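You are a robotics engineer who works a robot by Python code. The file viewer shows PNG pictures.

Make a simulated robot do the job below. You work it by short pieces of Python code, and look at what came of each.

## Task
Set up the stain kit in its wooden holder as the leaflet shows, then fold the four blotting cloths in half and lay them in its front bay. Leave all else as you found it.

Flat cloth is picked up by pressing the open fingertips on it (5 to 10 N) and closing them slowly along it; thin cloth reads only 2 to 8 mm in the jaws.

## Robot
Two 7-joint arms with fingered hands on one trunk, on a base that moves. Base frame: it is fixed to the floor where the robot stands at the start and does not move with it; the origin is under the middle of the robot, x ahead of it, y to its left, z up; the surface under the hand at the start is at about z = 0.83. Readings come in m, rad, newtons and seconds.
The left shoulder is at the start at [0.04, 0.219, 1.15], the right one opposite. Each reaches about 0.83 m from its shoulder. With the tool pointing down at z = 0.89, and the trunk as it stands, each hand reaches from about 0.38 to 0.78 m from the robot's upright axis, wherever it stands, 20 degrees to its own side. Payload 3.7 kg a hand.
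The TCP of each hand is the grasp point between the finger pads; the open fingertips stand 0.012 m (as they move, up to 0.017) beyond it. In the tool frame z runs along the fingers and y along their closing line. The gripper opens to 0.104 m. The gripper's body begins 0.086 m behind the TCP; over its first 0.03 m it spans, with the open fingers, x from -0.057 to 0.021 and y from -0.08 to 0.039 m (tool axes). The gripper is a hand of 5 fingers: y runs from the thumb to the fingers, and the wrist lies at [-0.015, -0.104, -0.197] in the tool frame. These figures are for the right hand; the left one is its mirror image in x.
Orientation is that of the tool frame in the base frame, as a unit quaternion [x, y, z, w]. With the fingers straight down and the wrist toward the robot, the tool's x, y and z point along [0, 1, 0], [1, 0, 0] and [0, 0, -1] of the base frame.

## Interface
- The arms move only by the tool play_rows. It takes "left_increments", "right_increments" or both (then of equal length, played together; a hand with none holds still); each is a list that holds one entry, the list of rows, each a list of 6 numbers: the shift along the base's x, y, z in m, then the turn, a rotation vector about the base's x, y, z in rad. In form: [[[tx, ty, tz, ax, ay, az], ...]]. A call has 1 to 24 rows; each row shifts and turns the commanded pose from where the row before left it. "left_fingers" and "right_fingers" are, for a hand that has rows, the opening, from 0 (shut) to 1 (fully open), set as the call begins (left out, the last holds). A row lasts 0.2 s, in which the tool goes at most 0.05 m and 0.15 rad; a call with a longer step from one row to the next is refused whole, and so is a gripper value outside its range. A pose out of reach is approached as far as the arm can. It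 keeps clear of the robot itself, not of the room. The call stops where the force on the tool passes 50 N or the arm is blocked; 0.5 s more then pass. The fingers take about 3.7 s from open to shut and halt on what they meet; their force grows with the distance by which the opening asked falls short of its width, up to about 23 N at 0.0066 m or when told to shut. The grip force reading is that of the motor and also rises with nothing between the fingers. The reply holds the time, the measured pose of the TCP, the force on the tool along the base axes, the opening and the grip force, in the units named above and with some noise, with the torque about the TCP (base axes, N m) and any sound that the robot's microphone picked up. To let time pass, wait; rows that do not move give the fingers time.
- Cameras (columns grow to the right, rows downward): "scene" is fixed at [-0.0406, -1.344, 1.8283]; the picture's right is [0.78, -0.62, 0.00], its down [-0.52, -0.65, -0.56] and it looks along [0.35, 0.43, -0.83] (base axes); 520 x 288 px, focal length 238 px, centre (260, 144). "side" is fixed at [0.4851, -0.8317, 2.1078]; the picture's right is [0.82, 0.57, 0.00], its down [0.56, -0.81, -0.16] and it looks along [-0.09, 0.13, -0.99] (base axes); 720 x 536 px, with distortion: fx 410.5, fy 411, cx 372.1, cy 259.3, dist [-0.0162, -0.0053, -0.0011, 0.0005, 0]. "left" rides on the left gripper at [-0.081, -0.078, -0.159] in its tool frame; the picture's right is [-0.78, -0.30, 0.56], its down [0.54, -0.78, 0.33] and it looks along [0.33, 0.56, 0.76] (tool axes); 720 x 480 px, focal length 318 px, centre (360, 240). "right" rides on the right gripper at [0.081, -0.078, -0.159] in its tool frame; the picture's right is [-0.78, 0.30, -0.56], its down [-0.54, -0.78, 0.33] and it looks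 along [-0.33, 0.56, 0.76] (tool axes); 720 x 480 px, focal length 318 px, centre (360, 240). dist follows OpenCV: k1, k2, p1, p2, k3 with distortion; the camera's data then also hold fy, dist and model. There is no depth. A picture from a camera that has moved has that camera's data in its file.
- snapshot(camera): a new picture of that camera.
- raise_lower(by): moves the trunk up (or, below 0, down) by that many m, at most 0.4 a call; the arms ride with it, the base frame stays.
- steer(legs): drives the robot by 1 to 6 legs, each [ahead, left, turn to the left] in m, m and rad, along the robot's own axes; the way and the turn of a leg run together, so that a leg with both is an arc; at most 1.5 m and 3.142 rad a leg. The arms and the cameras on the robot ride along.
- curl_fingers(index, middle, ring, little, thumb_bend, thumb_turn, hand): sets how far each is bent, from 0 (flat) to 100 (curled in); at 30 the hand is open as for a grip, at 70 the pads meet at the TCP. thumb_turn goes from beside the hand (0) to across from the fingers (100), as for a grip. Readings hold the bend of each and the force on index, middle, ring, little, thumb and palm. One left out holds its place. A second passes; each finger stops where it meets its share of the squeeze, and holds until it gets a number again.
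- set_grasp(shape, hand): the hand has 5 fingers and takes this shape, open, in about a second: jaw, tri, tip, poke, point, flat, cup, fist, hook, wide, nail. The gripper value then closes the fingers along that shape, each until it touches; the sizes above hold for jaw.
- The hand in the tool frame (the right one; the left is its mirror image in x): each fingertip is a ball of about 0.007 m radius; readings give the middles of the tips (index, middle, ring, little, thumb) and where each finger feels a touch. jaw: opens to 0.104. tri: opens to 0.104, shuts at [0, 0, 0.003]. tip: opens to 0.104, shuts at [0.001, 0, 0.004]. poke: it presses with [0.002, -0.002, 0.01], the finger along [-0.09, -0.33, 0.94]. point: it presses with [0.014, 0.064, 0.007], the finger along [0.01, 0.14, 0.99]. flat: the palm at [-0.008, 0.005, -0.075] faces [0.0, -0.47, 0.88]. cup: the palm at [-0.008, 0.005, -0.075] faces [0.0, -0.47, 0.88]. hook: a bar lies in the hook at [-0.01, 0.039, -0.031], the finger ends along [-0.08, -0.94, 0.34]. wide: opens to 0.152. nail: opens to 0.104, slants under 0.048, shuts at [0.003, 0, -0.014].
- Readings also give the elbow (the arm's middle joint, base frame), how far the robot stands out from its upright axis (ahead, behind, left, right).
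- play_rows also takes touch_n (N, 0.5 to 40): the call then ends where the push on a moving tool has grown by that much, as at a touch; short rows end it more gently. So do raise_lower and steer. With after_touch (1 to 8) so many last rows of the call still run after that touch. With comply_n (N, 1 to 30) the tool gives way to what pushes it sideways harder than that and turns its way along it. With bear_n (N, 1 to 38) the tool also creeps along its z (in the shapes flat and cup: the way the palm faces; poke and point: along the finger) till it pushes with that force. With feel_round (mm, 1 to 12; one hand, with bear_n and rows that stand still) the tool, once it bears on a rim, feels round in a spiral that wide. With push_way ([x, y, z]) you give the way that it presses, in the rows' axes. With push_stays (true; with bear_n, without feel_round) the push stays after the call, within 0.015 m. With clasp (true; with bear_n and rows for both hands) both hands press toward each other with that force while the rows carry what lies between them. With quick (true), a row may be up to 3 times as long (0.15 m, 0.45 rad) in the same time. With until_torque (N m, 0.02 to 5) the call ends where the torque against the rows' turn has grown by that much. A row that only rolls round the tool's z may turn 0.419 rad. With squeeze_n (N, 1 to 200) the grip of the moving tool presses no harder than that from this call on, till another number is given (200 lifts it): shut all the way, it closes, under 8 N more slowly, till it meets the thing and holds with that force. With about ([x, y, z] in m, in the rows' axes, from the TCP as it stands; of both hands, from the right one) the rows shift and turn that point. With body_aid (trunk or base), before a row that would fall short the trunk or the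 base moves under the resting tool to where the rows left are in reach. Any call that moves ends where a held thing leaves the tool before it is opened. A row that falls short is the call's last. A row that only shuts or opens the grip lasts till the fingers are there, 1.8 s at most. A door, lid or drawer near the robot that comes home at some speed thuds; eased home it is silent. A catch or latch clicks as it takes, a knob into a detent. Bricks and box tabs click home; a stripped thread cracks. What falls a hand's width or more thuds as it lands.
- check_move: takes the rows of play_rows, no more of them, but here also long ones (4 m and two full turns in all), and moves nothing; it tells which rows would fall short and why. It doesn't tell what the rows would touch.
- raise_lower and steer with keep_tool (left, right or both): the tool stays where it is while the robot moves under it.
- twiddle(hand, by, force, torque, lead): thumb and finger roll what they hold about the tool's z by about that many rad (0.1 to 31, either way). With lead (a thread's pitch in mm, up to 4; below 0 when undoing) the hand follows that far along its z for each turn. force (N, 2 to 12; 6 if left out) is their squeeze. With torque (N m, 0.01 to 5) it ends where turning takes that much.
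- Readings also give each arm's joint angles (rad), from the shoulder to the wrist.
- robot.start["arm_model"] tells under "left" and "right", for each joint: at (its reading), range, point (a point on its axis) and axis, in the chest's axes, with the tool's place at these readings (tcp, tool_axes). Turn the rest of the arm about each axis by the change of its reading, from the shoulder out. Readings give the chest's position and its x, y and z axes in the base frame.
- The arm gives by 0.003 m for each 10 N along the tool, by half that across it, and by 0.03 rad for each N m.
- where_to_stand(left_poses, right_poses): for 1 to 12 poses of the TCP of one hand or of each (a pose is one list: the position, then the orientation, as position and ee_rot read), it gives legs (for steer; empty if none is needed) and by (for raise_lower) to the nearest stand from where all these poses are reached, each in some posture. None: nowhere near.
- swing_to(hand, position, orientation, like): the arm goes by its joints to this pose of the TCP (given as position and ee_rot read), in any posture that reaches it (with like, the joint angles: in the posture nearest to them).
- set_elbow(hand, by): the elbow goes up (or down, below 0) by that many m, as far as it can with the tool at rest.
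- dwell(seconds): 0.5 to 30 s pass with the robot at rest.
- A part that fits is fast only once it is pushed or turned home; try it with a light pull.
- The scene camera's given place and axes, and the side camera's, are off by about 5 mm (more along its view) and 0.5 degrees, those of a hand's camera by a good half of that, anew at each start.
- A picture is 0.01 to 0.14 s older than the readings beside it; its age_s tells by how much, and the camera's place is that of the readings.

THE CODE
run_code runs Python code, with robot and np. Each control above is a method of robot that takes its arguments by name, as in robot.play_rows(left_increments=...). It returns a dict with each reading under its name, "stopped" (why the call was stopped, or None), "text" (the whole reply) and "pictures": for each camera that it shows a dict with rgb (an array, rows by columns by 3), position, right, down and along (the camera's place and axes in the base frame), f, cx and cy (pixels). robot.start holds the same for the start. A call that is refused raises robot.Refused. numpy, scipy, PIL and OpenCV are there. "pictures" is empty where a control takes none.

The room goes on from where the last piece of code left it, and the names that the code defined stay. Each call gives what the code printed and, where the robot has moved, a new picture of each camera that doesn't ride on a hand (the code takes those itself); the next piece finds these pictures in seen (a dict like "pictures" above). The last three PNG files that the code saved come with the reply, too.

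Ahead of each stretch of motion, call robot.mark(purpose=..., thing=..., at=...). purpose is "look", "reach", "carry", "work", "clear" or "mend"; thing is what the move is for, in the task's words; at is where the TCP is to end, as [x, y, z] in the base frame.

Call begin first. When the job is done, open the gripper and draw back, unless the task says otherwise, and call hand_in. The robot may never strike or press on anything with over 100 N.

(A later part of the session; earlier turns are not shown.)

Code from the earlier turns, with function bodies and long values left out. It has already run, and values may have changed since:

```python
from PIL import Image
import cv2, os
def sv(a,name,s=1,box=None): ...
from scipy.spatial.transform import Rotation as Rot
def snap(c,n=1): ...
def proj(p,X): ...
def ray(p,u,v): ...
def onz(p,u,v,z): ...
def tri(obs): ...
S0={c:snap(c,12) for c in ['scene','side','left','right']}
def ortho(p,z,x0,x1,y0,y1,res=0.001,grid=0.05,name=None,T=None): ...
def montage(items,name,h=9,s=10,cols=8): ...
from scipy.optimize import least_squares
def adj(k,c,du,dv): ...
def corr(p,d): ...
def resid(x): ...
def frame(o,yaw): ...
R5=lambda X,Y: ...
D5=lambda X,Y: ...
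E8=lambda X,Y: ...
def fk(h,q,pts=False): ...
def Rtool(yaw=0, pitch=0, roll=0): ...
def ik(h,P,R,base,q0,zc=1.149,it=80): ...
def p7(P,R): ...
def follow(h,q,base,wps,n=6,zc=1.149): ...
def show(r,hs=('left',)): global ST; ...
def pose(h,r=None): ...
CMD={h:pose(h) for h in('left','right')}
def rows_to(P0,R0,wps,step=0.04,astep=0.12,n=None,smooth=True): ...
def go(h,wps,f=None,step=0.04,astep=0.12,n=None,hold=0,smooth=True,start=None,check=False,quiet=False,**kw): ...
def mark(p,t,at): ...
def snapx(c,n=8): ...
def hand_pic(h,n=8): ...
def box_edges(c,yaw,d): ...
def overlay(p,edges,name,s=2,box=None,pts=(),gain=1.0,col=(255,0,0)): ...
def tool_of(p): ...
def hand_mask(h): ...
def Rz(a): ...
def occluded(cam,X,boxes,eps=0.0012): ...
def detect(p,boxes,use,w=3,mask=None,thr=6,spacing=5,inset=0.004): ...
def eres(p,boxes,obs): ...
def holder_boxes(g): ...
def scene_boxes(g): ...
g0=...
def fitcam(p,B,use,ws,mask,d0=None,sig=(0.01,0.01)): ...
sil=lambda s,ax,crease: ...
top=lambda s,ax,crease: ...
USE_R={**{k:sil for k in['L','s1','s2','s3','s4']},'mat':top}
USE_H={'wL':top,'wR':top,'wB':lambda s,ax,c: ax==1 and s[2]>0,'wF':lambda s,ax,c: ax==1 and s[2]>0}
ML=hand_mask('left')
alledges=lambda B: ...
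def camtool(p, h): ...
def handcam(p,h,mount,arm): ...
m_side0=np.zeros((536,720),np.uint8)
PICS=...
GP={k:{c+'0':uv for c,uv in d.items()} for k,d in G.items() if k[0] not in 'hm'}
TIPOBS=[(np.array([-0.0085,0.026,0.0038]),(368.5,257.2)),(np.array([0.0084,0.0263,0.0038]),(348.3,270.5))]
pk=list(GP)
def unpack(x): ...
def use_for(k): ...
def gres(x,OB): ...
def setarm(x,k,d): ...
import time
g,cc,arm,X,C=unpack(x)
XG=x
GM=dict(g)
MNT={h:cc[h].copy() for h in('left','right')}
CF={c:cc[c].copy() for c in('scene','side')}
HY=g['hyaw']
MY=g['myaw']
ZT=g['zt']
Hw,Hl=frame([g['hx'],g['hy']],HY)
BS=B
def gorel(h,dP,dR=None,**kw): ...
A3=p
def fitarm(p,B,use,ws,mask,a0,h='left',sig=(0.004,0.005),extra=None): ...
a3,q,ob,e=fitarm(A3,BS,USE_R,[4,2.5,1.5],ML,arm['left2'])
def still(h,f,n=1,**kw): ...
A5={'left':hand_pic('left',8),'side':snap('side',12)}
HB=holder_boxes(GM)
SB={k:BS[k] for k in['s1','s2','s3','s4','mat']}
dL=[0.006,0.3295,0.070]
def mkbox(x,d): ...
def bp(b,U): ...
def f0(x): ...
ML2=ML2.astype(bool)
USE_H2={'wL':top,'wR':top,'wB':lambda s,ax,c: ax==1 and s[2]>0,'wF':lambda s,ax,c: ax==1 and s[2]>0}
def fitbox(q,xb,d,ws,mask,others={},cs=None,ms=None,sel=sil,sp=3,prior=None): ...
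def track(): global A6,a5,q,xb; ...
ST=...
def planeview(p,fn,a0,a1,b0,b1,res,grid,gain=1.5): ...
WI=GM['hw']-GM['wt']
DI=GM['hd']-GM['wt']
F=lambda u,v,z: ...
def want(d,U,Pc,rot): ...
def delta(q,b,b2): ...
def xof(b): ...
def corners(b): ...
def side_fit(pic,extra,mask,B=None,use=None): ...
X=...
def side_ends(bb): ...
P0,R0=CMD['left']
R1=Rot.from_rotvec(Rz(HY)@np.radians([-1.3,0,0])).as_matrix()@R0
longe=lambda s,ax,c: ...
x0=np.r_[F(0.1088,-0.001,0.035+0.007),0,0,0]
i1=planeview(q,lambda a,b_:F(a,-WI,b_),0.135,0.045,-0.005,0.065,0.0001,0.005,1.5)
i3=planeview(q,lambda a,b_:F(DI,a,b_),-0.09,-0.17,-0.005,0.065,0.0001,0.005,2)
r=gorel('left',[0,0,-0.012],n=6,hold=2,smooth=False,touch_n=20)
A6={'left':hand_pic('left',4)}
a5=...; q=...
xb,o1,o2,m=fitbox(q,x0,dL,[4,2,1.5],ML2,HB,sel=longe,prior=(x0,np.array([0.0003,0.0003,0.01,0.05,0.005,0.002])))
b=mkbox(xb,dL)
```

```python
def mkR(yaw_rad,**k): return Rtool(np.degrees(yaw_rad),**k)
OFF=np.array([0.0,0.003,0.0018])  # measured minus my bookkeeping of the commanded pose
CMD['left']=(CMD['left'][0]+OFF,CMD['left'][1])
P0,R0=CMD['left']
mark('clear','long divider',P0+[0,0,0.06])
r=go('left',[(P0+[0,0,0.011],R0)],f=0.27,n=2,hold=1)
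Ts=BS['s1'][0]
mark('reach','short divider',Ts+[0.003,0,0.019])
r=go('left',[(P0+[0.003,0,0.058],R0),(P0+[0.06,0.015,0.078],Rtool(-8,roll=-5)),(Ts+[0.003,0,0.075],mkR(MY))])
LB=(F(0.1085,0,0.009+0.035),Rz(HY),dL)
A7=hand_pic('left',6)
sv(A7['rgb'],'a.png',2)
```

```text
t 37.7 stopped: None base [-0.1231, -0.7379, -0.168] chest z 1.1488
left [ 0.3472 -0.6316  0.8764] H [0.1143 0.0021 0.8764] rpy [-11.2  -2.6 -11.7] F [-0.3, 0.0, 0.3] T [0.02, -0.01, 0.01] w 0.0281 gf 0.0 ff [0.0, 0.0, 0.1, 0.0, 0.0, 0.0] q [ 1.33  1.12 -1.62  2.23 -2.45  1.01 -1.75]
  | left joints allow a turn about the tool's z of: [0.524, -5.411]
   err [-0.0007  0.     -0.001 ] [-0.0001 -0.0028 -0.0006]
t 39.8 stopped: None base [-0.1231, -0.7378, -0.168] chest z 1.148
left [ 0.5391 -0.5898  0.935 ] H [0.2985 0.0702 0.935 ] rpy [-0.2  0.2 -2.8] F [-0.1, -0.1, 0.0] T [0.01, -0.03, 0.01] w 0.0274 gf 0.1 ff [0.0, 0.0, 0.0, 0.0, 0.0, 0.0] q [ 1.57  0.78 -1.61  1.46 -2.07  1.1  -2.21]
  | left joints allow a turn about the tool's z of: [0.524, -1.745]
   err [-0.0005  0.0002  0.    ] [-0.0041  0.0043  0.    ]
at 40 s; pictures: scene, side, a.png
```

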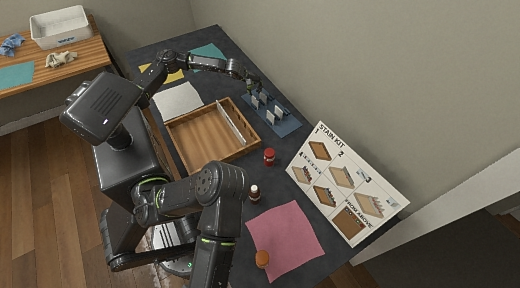

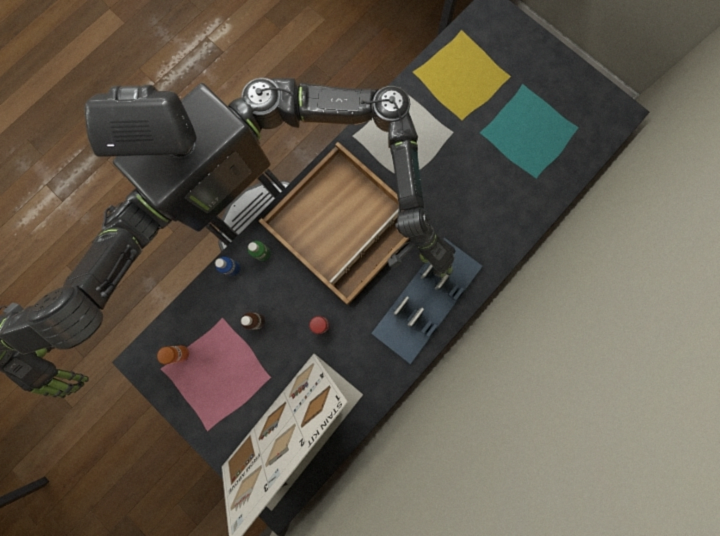

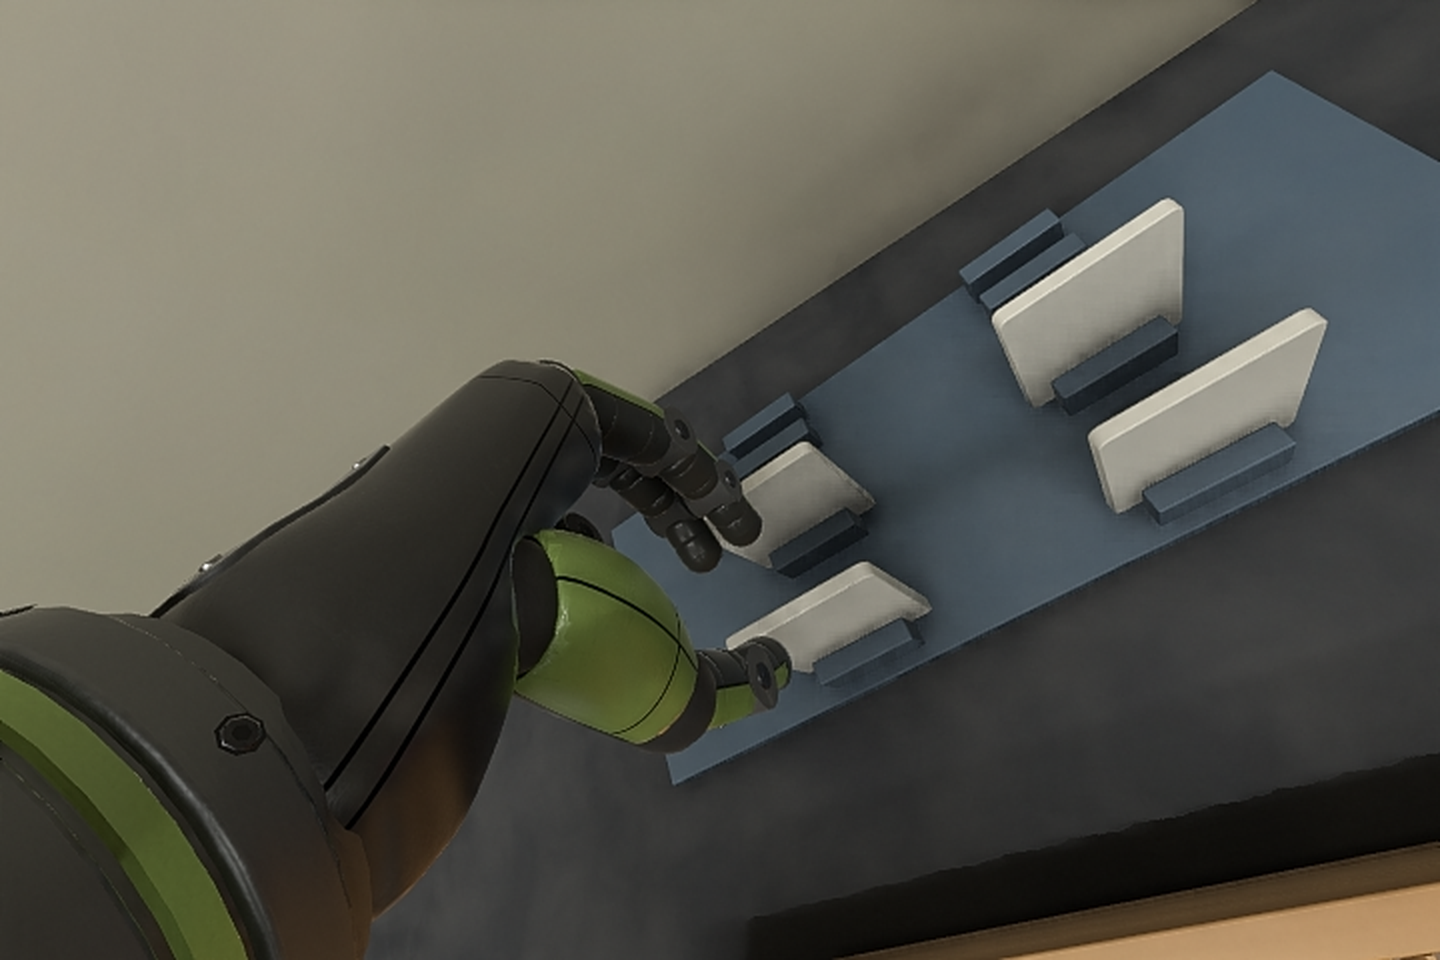

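```python
RR={'r':0.0008}
def eres(p,boxes,obs,rr=None):
    if not obs: return np.zeros(0)
    rr=RR['r'] if rr is None else rr
    U=np.array([o[1] for o in obs]); Cc=np.array([boxes[o[0]][0] for o in obs]); Rr=np.array([boxes[o[0]][1] for o in obs]); Dd=np.array([boxes[o[0]][2] for o in obs])
    X=Cc+np.einsum('nij,nj->ni',Rr,U*Dd/2)
    isd=np.array([o[0][0] in 'LsXd' for o in obs])
    if isd.any():
        S=np.where(abs(U)>0.99999,U,0); Eax=(S==0).astype(float)
        dl=np.einsum('nij,ni->nj',Rr,X-p['position']); w=np.cross(Eax,dl); w/=np.linalg.norm(w,axis=1)[:,None]+1e-12
        w*=np.sign((w*S).sum(1))[:,None]
        silh=((w*S)>=-1e-9).all(1)&isd
        dlt=rr*(abs(w).sum(1)-1)*silh
        X=X-np.einsum('nij,nj->ni',Rr,w*dlt[:,None])
    return np.sum((proj(p,X)-np.array([o[3] for o in obs]))*np.array([o[2] for o in obs]),1)
USE_S={k:USE_R[k] for k in SB}
MLh=ML.copy()
a7,q7,ob,e=fitarm(A7,{**HB,**SB},USE_S,[6,4,2.5,1.5],ML,[-0.003,0,0.001,-0.002,0.003,0],sig=(0.01,0.01)); print(a7,len(ob),np.median(abs(e)))
bA5=mkbox([*Hw([0.1005,0.0075,0.9209]),*np.radians([6.92,6.71,2.69])],[0.008,0.334,0.074])
PICS.update({'left3':(A3,'left',ML),'left5':(A5['left'],'left',ML2),'left6':(A6['left'],'left',ML2),'left7':(A7,'left',ML)})
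EXTRA={'left5':{'occ':bA5},'left6':{'occ':(LB[0],LB[1],[0.009,0.334,0.074])},'left7':{'occ':LB}}
arm0={**arm,'left3':a3,'left5':np.array([-0.0057,0.0003,-0.0013,-0.0019,0.0054,-0.0013]),'left6':a5,'left7':a7}
g0['rr']=0.0008; GM['rr']=0.0008; gk=list(g0); hp=[k for k in PICS if PICS[k][1] in('left','right')]
Xold=X if X.shape==(len(pk),3) else XG[-3*len(pk):].reshape(-1,3)
x=np.r_[[GM[k] for k in gk],CF['scene'],CF['side'],MNT['left'],MNT['right'],np.concatenate([arm0[k] for k in hp]),Xold.ravel()]
def use_for(k):
    if k.startswith(('scene','side')): return {**USE_H,'mat':top,**{j:sil for j in['L','s1','s2','s3','s4']}}
    if k in('left0','right1'): return {}
    if k in EXTRA: return {**USE_H,**USE_S}
    return {**USE_H,**USE_R}
def gres(x,OB):
    g,cc,arm,X,C=unpack(x); B=scene_boxes(g); r=[]
    for k in PICS: r+=list(eres(C[k],B,OB[k],g['rr'])/(0.3 if k.startswith('left') else 0.8))
    for k,Xk in zip(pk,X):
        for c,uv in GP[k].items(): r+=list((proj(C[c],Xk)-uv)/0.35)
        if k[:2] in('te','ye','wh','pk'): r.append((Xk[2]-g['zt']-0.0015)/0.001)
        if k[:3]=='tab': r.append((Xk[2]-g['zt'])/0.0005)
    for c in('scene','side'):
        d=cc[c]; r+=[d[:3]@S0[c]['right']/0.005,d[:3]@S0[c]['down']/0.005,d[:3]@S0[c]['along']/0.01]+list(d[3:]/0.007)
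    for c in('left','right'): r+=list(cc[c][:3]/0.0025)+list(cc[c][3:]/0.004)
    for k in hp: r+=list(arm[k][:3]/0.004)+list(arm[k][3:]/0.006)
    r+=list((arm['left0']-arm['left1'])/0.002)+list((arm['right0']-arm['right1'])/0.002)+list((arm['left2']-arm['left3'])/0.001)
    q=C['left2']
    for t,uv in TIPOBS: r+=list((proj(q,q['P']+q['R']@t)-uv)/1.0)
    for k in gk: r.append((g[k]-g0[k])/(0.01 if k not in('ft','rr') else 0.001))
    return np.array(r)
t0=time.time()
for w in[1.5,1.2]:
    g,cc,arm,X,C=unpack(x); B=scene_boxes(g)
    OB={}
    for k in PICS:
        Bk={**{j:v for j,v in B.items() if not(j=='L' and k in EXTRA)},**EXTRA.get(k,{})}
        OB[k]=detect(C[k],Bk,use_for(k),w if k.startswith(('left','right')) else 1.0,PICS[k][2])
    s=least_squares(gres,x,args=(OB,),loss='soft_l1',x_scale=0.01,max_nfev=8); x=s.x
    print(time.time()-t0,{k:len(v) for k,v in OB.items()},np.median(abs(s.fun)))
g,cc,arm,X,C=unpack(x); B=scene_boxes(g); XG=x
print({k:round(float(v),4) for k,v in g.items()}); print(cc); print(arm)
overlay(C['left7'],alledges({k:v for k,v in B.items() if k!='L'}),'a.png',3,(300,20,720,420),pts=[o[3] for o in OB['left7']])
```

```text
[-0.0051  0.0001  0.0004 -0.0033  0.0031  0.0021] 208 0.1481293496758545
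4.97301173210144 {'scene0': 150, 'side0': 277, 'side1': 207, 'left0': 0, 'right0': 307, 'left1': 44, 'right1': 0, 'left2': 246, 'left3': 227, 'left5': 228, 'left6': 244, 'left7': 208} 0.24025802028516577
14.112060546875 {'scene0': 148, 'side0': 278, 'side1': 208, 'left0': 0, 'right0': 307, 'left1': 45, 'right1': 0, 'left2': 245, 'left3': 226, 'left5': 228, 'left6': 241, 'left7': 200} 0.20814330585196703
{'zt': 0.8197, 'hx': 0.2353, 'hy': -0.618, 'hyaw': -0.1397, 'hw': 0.1774, 'hd': 0.1868, 'hh': 0.0524, 'wt': 0.0118, 'hf': 0.0409, 'ft': 0.008, 'mx': 0.5892, 'my': -0.6632, 'myaw': -0.049, 'mh': 0.0061, 'md': 0.0751, 'mw': 0.1899, 'T': 0.0055, 'LL': 0.3292, 'LS': 0.0618, 'HL': 0.0692, 'HS': 0.0699, 'Lu': 0.0557, 'Lv': 0.0004, 'Lyaw': -0.0019, 'Llean': 0.0014, 's1u': -0.0547, 's1v': 0.0714, 's1yaw': 0.0012, 's1lean': -0.0023, 's2u': 0.0007, 's2v': 0.071, 's2yaw': 0.0008, 's2lean': -0.0025, 's3u': -0.055, 's3v': -0.0697, 's3yaw': -0.0021, 's3lean': 0.0029, 's4u': 0.0006, 's4v': -0.0697, 's4yaw': -0.0026, 's4lean': -0.0035, 'rr': -0.0008}
{'scene': array([ 0.0044,  0.0019, -0.0093,  0.0132, -0.0082, -0.0081]), 'side': array([-0.0004,  0.0003, -0.0031,  0.0027, -0.0062,  0.002 ]), 'left': array([ 0.0009, -0.0014, -0.0038,  0.0008,  0.0019, -0.0016]), 'right': array([-0.0016,  0.0033,  0.0007,  0.0014, -0.0038, -0.0017])}
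{'left0': array([ 0.0009,  0.0015,  0.0001,  0.0046, -0.0016,  0.0008]), 'right0': array([ 0.004 , -0.002 , -0.0012, -0.003 ,  0.0024,  0.002 ]), 'left1': array([ 0.    ,  0.0009, -0.0004,  0.0051, -0.0015,  0.001 ]), 'right1': array([ 0.0028, -0.0015, -0.0005, -0.0026,  0.0023,  0.0014]), 'left2': array([ 0.    ,  0.0006,  0.0023, -0.0022, -0.0009, -0.0018]), 'left3': array([ 0.0008,  0.0005,  0.0024, -0.0013, -0.0033, -0.0014]), 'left5': array([-0.0046,  0.0004, -0.0014,  0.0002,  0.0028,  0.0007]), 'left6': array([-0.0049,  0.    ,  0.    , -0.0025,  0.0044,  0.0006]), 'left7': array([-0.0038,  0.0003,  0.0016,  0.0011,  0.0021,  0.002 ])}
at 40 s; pictures: a.png
```

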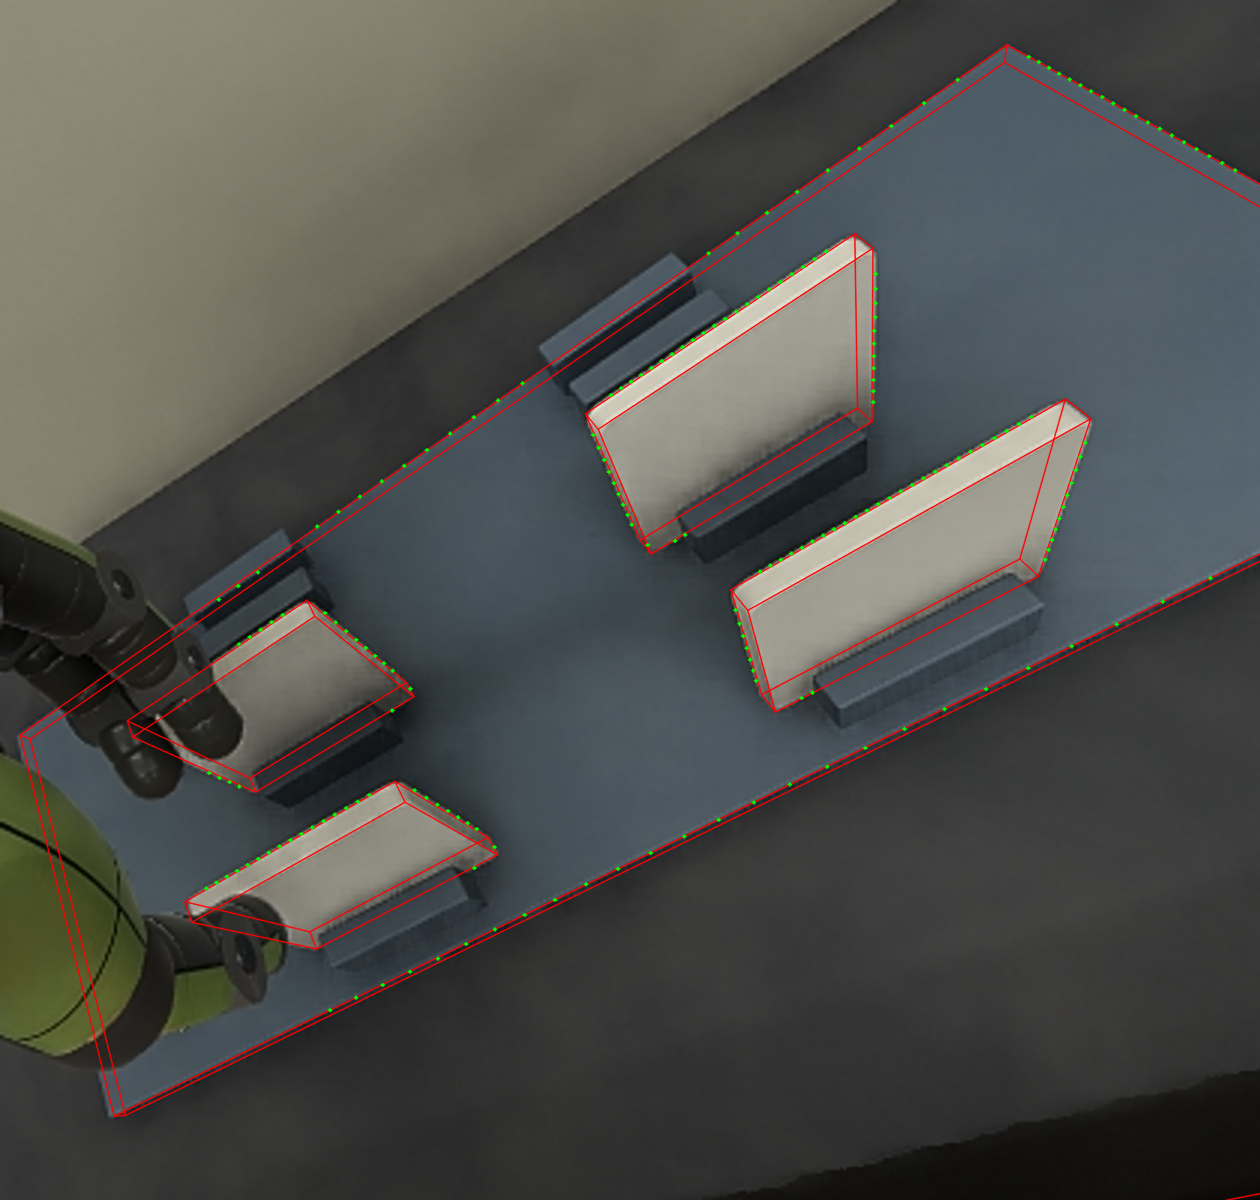

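```python
GM=dict(g); MNT={h:cc[h].copy() for h in('left','right')}; CF={c:cc[c].copy() for c in('scene','side')}; RR['r']=g['rr']
HY=g['hyaw']; MY=g['myaw']; ZT=g['zt']
Hw,Hl=frame([g['hx'],g['hy']],HY); Mw,Ml=frame([g['mx'],g['my']],MY)
BS=B; HB=holder_boxes(GM); SB={k:BS[k] for k in['s1','s2','s3','s4','mat']}
WI=GM['hw']-GM['wt']; DI=GM['hd']-GM['wt']; dS=[GM['T'],GM['LS'],GM['HS']]; dL=[GM['T'],GM['LL'],0.0698]
LB=(F(0.1085,0,0.009+0.035),Rz(HY),dL)
def pick_short(k,q):
    c,R_,d=BS[k]; tgt=c+R_@np.array([0.0008,0.0005,0.019])
    dP=tgt-q['P']; print('to go',dP)
    P0,R0=CMD['left']
    r=go('left',[(P0+dP*[1,1,0.4],R0),(P0+dP,R0)],f=0.2,step=0.025)
    r=still('left',0); print(r['left_fingertips'])
    return r
r=pick_short('s1',C['left7'])
VG=[0.1011,0.0337,-0.0337,-0.1011]
def carry_path(v,zh=0.083):
    P0,R0=CMD['left']; Y=np.degrees(HY)
    T=F(0.1435+0.006,v,0)+[0,0,zh+0.054]
    top_=P0[2]+0.088
    return [(P0+[0,0,0.035],R0),(np.r_[P0[:2]+0.08*(T-P0)[:2],top_],Rtool(5)),(np.r_[P0[:2]+0.6*(T-P0)[:2],top_],Rtool(48)),(T,Rtool(Y+90))]
go('left',carry_path(VG[0]),check=True)
```

```text
to go [ 0.0038  0.0007 -0.0572]
t 40.9 stopped: None base [-0.1231, -0.7378, -0.168] chest z 1.148
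left [ 0.5431 -0.5893  0.8768] H [0.3008 0.0713 0.8768] rpy [-0.2  0.2 -2.8] F [-0.2, 0.5, -0.2] T [-0.08, -0.04, -0.03] w 0.0211 gf 0.1 ff [0.0, 0.0, 0.0, 0.0, 0.1, 0.0] q [ 1.46  0.76 -1.64  1.41 -2.15  1.   -2.17]
  | left joints allow a turn about the tool's z of: [0.524, -1.571]
   err [-0.0003  0.     -0.001 ] [-0.0041  0.0043  0.    ]
t 42.8 stopped: None base [-0.1231, -0.7378, -0.168] chest z 1.148
left [ 0.5432 -0.5893  0.8773] H [0.3009 0.0713 0.8773] rpy [-0.2  0.2 -2.8] F [-0.9, 0.4, 0.1] T [-0.07, -0.13, -0.01] w 0.0 gf 22.9 ff [10.2, 11.9, 0.0, 0.1, 21.7, 0.0] q [ 1.46  0.76 -1.64  1.42 -2.15  1.   -2.16]
  | left joints allow a turn about the tool's z of: [0.524, -1.571]
[[-0.0076, 0.0063, 0.0042], [0.0061, 0.0065, 0.0026], [0.0251, -0.0063, -0.0618], [0.0356, -0.007, -0.0672], [-0.0001, -0.0081, 0.0035]]
15 every row is in reach
left fingertips at the last pose, as now bent (base frame): [[0.406, -0.534, 0.952], [0.392, -0.531, 0.953], [0.371, -0.543, 1.018], [0.361, -0.541, 1.023], [0.396, -0.547, 0.953]]
at 43 s; pictures: scene, side
```

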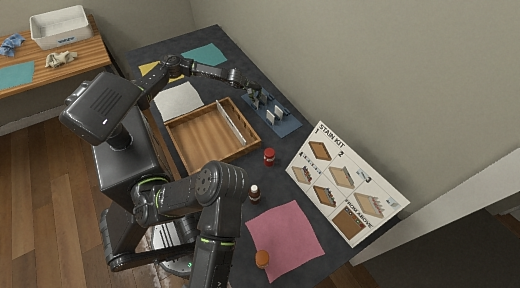

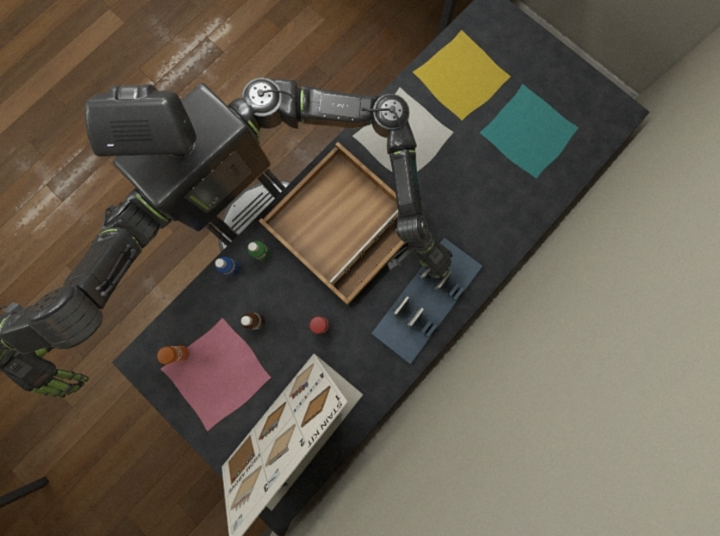

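```python
mark('carry','short divider',F(0.1435,VG[0],0.063))
r=go('left',carry_path(VG[0],0.085),hold=1); print(r['left_fingertips'])
A8={'left':hand_pic('left',8),'side':snap('side',12)}
sv(A8['left']['rgb'],'a.png',2); sv(A8['side']['rgb'],'b.png',8,(330,190,460,320))
```

```text
t 46.3 stopped: None base [-0.1231, -0.7378, -0.168] chest z 1.1489
left [ 0.3968 -0.5393  0.9581] H [0.1489 0.1004 0.9581] rpy [-0.2 -0.1 81.9] F [-0.4, 0.0, 0.1] T [-0.02, -0.05, -0.04] w 0.0007 gf 23.1 ff [11.5, 10.4, 0.0, 0.0, 21.7, 0.1] q [ 1.84  0.7  -1.91  1.74 -1.74  1.92 -0.58]
  | left joints allow a turn about the tool's z of: [2.094, -4.014]
   err [-0.0007 -0.0006 -0.0006] [ 0.0017 -0.0041 -0.0023]
[[-0.0066, 0.0077, 0.0036], [0.0084, 0.0064, 0.0033], [0.025, -0.0041, -0.0647], [0.0372, -0.0048, -0.0708], [0.0009, -0.0078, 0.0022]]
at 46 s; pictures: scene, side, a.png, b.png
```

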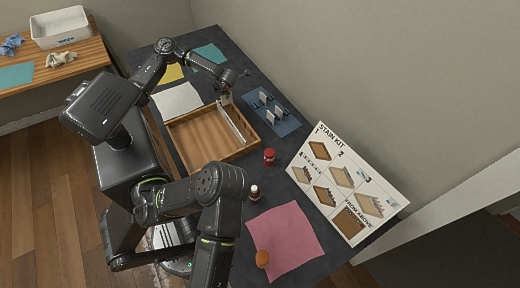

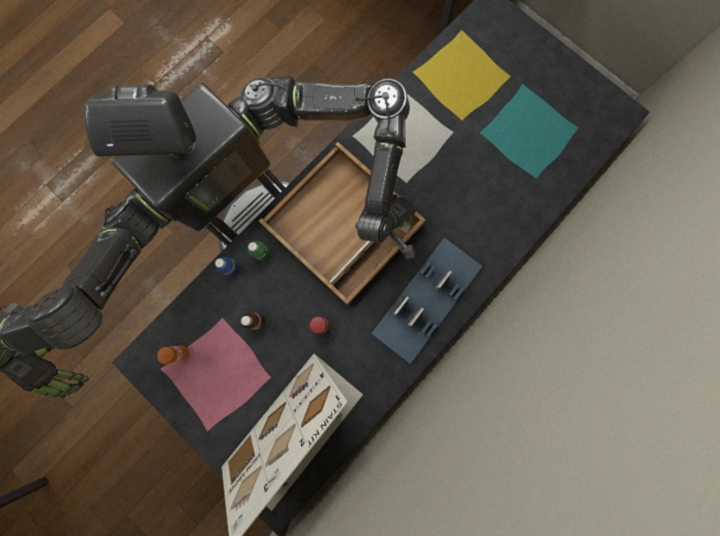

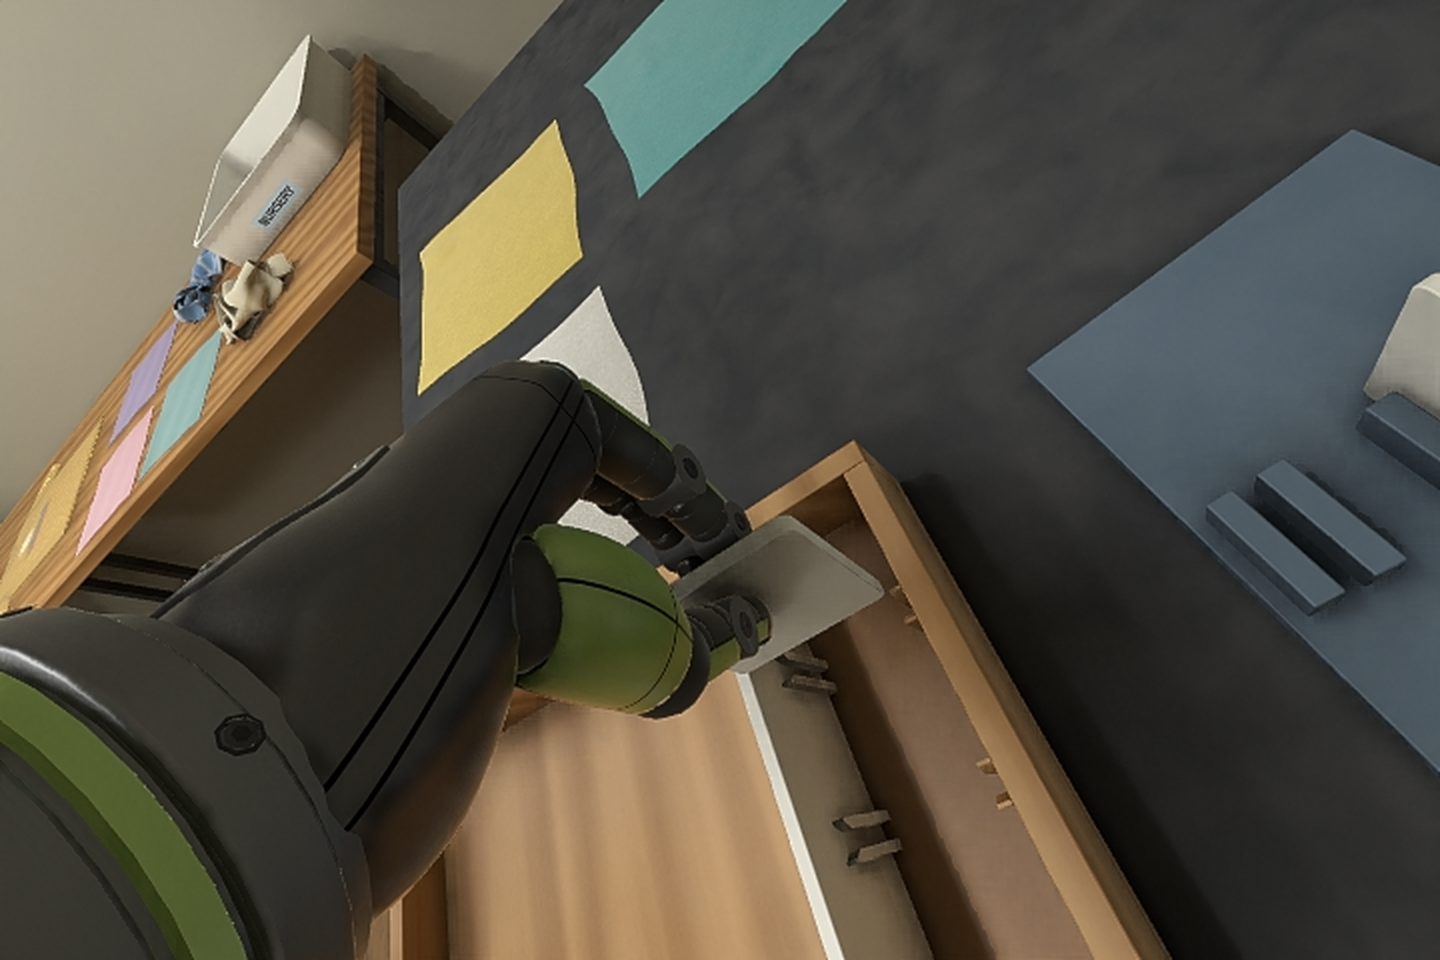

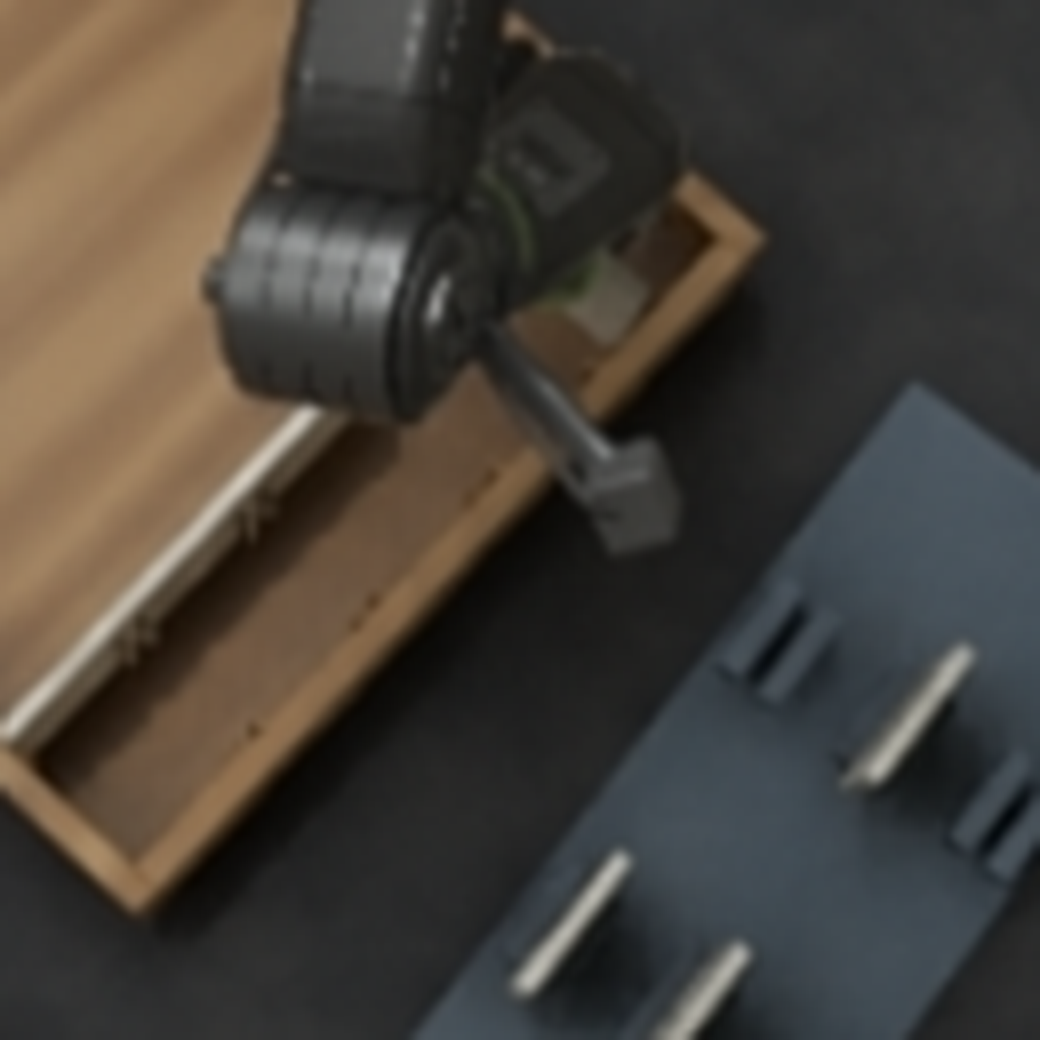

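```python
USE_H3={'wL':top,'wR':top,'wB':lambda s,ax,c: ax==1 and s[2]>0,'L':lambda s,ax,c: ax==1 and s[2]>0}
def in_tool(q,xt): return (q['P']+q['R']@xt[:3],q['R']@Rot.from_rotvec(xt[3:]).as_matrix()@np.array([[0,1,0],[1,0,0],[0,0,-1.]]).T,dS)
XT0=np.array([0,-0.0005,0.019,0,0,0])
ML3=np.zeros((480,720),np.uint8); cv2.fillPoly(ML3,[np.array([(0,295),(75,300),(190,218),(245,174),(280,174),(335,200),(365,230),(378,255),(374,264),(345,284),(338,290),(346,299),(375,294),(388,304),(388,322),(360,350),(330,364),(262,350),(240,410),(192,462),(188,480),(0,480)])],1); ML3=ML3.astype(bool)
def fit_short(q,xt,ws,mask=ML3,others={},sig=(0.004,0.0008,0.004,0.1,0.1,0.1)):
    xt=np.array(xt,float)
    allsel=lambda s,ax,c: (not c)
    for w in ws:
        o1=detect(q,{**others,'X':in_tool(q,xt)},{'X':allsel},w,mask,spacing=2,thr=5,inset=0.0035)
        def f(x):
            b=in_tool(q,x); grip=(q['P']+q['R']@np.array([0,-0.0005,0.003])-b[0])@b[1]
            return np.r_[eres(q,{'X':b},o1)/0.3,(grip-[0,0,0.016])/np.array(sig)[[1,0,2]],x[3:]/sig[3:]]
        s=least_squares(f,xt,loss='soft_l1',x_scale=0.01); xt=s.x
    return xt,o1,np.median(abs(s.fun))
def scorners(b):
    print('    rot',np.degrees(Rot.from_matrix(Rz(HY).T@b[1]@Rz(np.pi/2).T).as_rotvec()).round(2))
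    for nm,U in[('near bot',(0,1,-1)),('far bot',(0,-1,-1)),('near top',(0,1,1)),('far top',(0,-1,1))]: print('     ',nm,((Hl(bp(b,U))-[0,0,ZT])*1000).round(1))
p=A8['left']; del SB['s1']
pp=[(F(GM['hd'],GM['hw'],GM['hh']),(427.5,220)),(Mw([-GM['md'],GM['mw'],ZT+GM['mh']]),(513.5,185)),(Mw([GM['md'],GM['mw'],ZT+GM['mh']]),(677,64.5))]
s=least_squares(lambda a:np.r_[np.concatenate([proj(handcam(p,'left',MNT['left'],a),X)-uv for X,uv in pp]),a[:3]/0.005,a[3:]/0.005],np.zeros(6),x_scale=0.01); print(s.x,s.fun)
q=handcam(p,'left',MNT['left'],s.x)
a8,q,ob,e=fitarm(p,{**HB,**SB,'L':LB},{**USE_H3,'mat':top},[3,2,1.5],ML3,s.x,extra={'occ':in_tool(q,XT0)},sig=(0.01,0.01)); print(a8,len(ob),np.median(abs(e)))
xt,o1,m=fit_short(q,XT0,[8,5,3,2,1.5]); print(xt[:3],np.degrees(xt[3:]),len(o1),m); b=in_tool(q,xt); scorners(b)
overlay(q,alledges({**HB,'L':LB,'X':b}),'a.png',5,(310,200,590,480),pts=[o[3] for o in ob+o1],gain=1.4)
i1=planeview(q,lambda a,b_:F(0.1115,a,b_),0.125,0.015,0.0,0.085,0.0001,0.005,2); Image.fromarray(i1).save('b.png')
```

```text
[-0.0032  0.0037 -0.003   0.0003  0.0013  0.0009] [ 0.3592 -0.2308 -0.4072  0.2565 -0.0443  0.0046 -0.6479  0.7303 -0.5958  0.0644  0.2609  0.1886]
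[-0.0017  0.0003 -0.0005  0.0124  0.0143  0.0049] 145 0.32017236583172454
[ 0.0002 -0.0009  0.016 ] [ 3.0368  1.6422 -1.496 ] 94 0.1878250059686693
    rot [-2.38  2.47  1.72]
      near bot [114.3  96.   88.5]
      far bot [176.   97.8  85.8]
      near top [117.2  98.9 158.2]
      far top [178.9 100.7 155.5]
at 46 s; pictures: a.png, b.png
```

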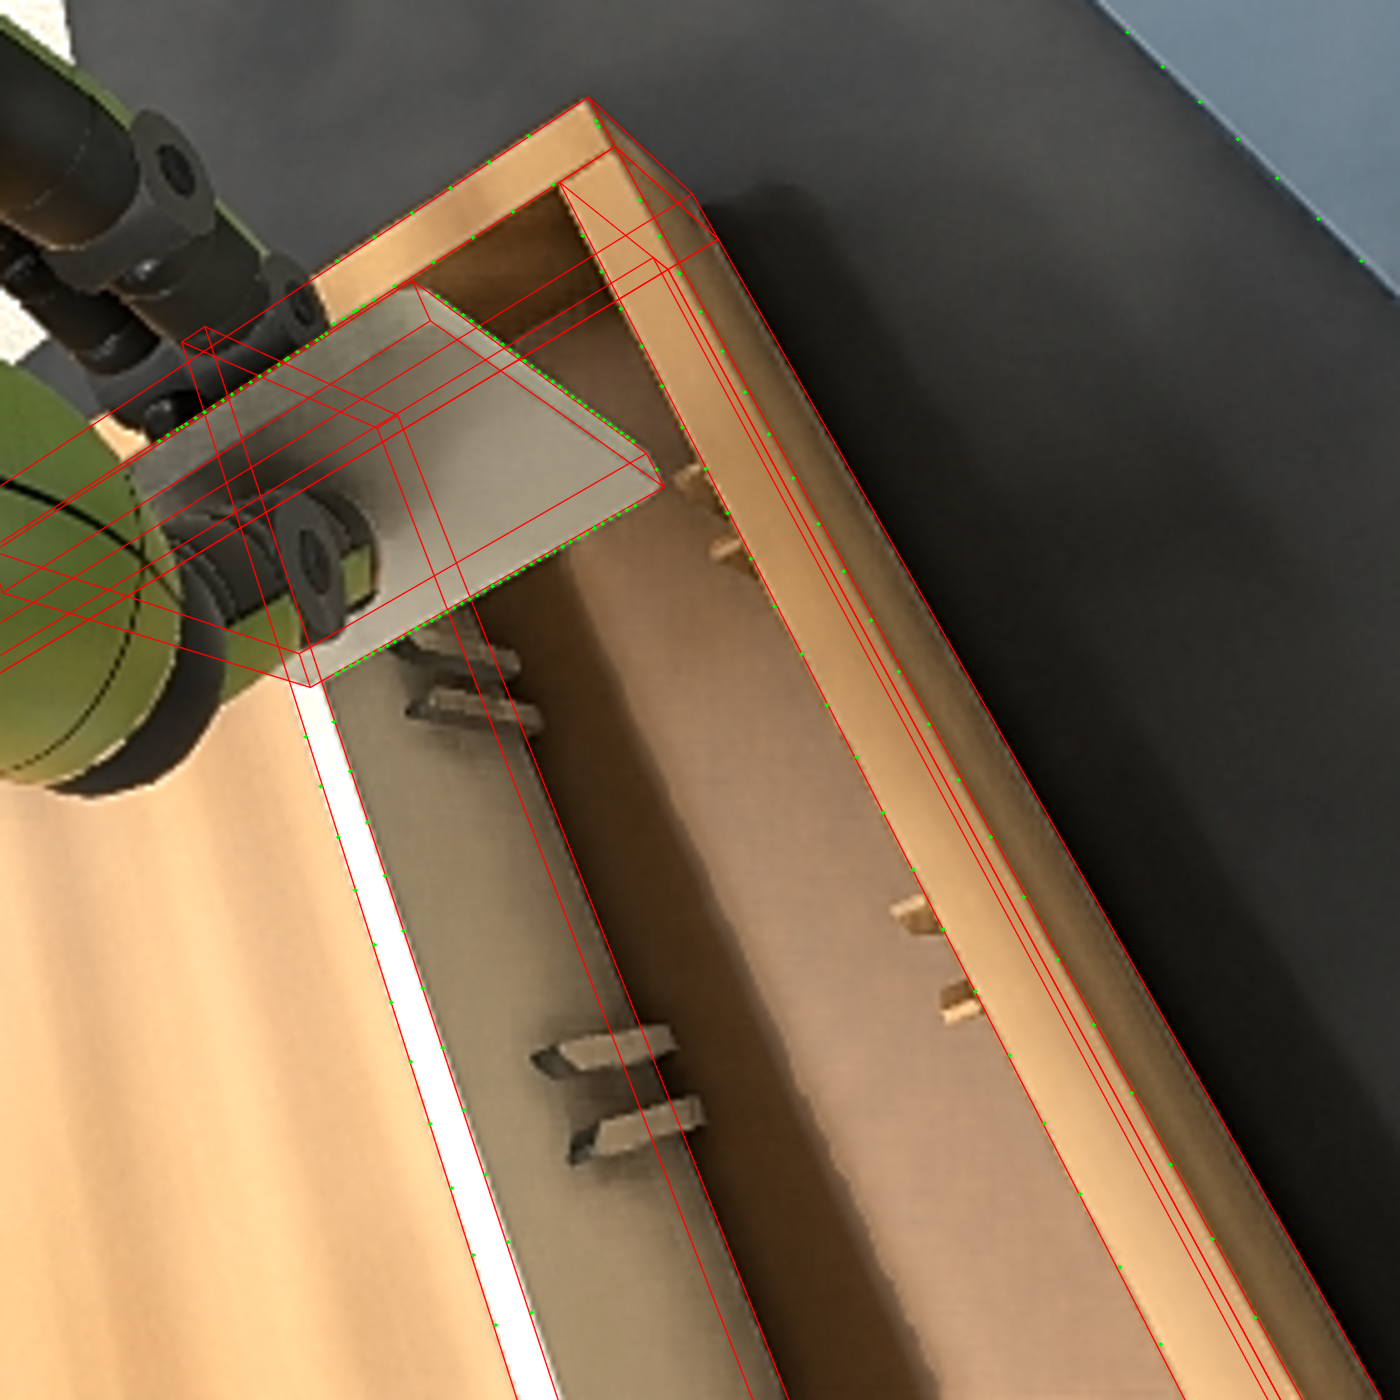

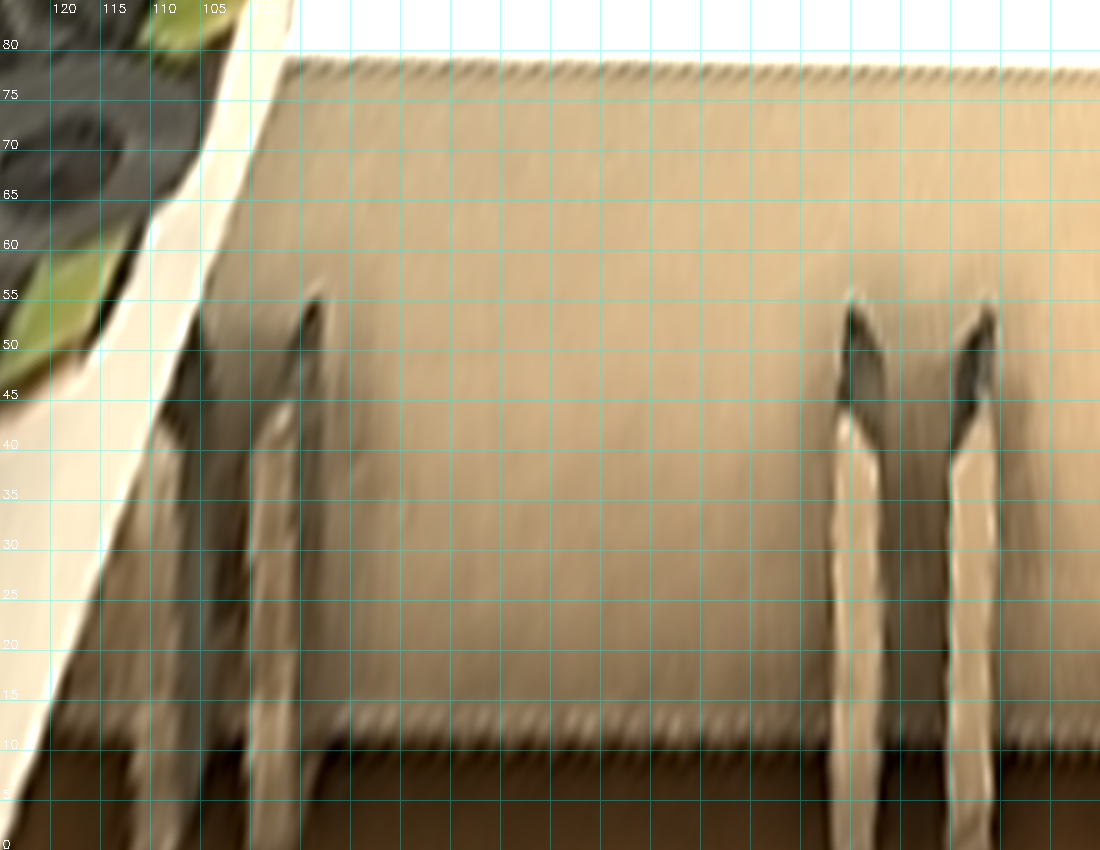

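```python
def holder_pose(pic,mask,extra={}):
    c0=corr(pic,CF['side']); x=np.array([GM['hx'],GM['hy'],GM['hyaw']])
    hb=lambda x:holder_boxes({**GM,'hx':x[0],'hy':x[1],'hyaw':x[2]})
    for w in[1.2,1.0]:
        ob=detect(c0,{**hb(x),**extra},USE_H2,w,mask,spacing=2,thr=8)
        x=least_squares(lambda x:eres(c0,hb(x),ob)/0.3,x,loss='soft_l1',x_scale=0.01).x
    return x-[GM['hx'],GM['hy'],GM['hyaw']],len(ob)
m8=np.zeros((536,720),np.uint8); cv2.fillPoly(m8,[np.array([(352,150),(420,150),(420,205),(410,230),(420,262),(400,262),(352,245)])],1); m8=m8.astype(bool)
mall=m8|m_side0.astype(bool)
print(holder_pose(S0['side'],mall),holder_pose(A8['side'],mall,{'L':LB}))
for use in[USE_H3,{k:v for k,v in USE_H3.items() if k!='L'},{'mat':top}]:
    a_,q_,ob,e=fitarm(p,{**HB,**SB,'L':LB},use,[3,2,1.5],ML3,np.array([-0.003,0.003,-0.002,0,0.001,0.001]),extra={'occ':b},sig=(0.004,0.005)); print(a_,len(ob),np.median(abs(e)))
    for k in use: print('    ',k,np.round([x for x,o in zip(e,ob) if o[0]==k][::4],1))
for k,uv in dict(yelBR=(291.5,128.5),yelBL=(277.5,59.5),whBL=(299.5,142.5),tealFR=(319.5,99),tealFL=(292,42.5)).items():
    print(k,proj(q,X[pk.index(k)])-uv,proj(q_,X[pk.index(k)])-uv)
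```

```text
(array([-0.    ,  0.    , -0.0002]), 190) (array([-0.0001,  0.0001, -0.0005]), 198)
[-0.0016  0.0008  0.0004  0.0021  0.0078  0.0023] 82 0.19141294491096805
     wL [-0.4  0.3  0.1 -0. ]
     wR []
     wB [-0.6 -0.4 -0.2  0.  -0.1 -0.1  0.3  0.2  0.3  0.1  0.2]
     L [-0.1 -0.2 -0.2  0.3  0.3  0.2]
[-0.0013 -0.002   0.0054 -0.0009  0.0052  0.0027] 62 0.087657223195571
     wL [-0.7  0.2  0.1  0.  -0.1]
     wR []
     wB [-0.4 -0.3 -0.   0.2  0.1  0.   0.1  0.2  0.1 -0.   0.  -0.1]
[-0.0037  0.0021 -0.0015 -0.0011  0.0021  0.0033] 63 0.04301589248069067
     mat [ 0.2 -0.   0.1  0.1  0.  -0.  -0.   0.   0.1 -0.1  0.1 -0.  -0.   0.  -0.   0.1]
yelBR [2.6004 0.8542] [-0.5165 -1.4794]
yelBL [3.5585 2.0914] [-0.0924 -1.1275]
whBL [2.3799 0.9422] [-0.5131 -1.1834]
tealFR [2.4126 1.3271] [-0.2072 -1.065 ]
tealFL [3.0144 2.4622] [-0.3696 -0.7928]
at 46 s; pictures: none, as the robot has not moved
```

```python
sv(np.clip(p['rgb']*1.5,0,255),'a.png',10,(430,280,520,415))
i1=planeview(q_,lambda a,b_:F(b_,a,GM['hh']),0.125,0.015,0.155,0.195,0.0001,0.005,1.6)
i2=planeview(q_,lambda a,b_:F(0.1115,a,b_),0.125,0.015,0.0,0.085,0.0001,0.005,2); Image.fromarray(np.vstack([i1,i2])).save('b.png')
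scorners(in_tool(q_,xt))
overlay(q_,alledges({**HB,'L':LB}),'c.png',5,(310,200,590,480),gain=1.4)
```

```text
rot [-3.06  1.68  1.6 ]
      near bot [112.7  97.   87. ]
      far bot [174.4  98.7  85.2]
      near top [114.7 100.8 156.7]
      far top [176.4 102.4 154.9]
at 46 s; pictures: a.png, b.png, c.png
```

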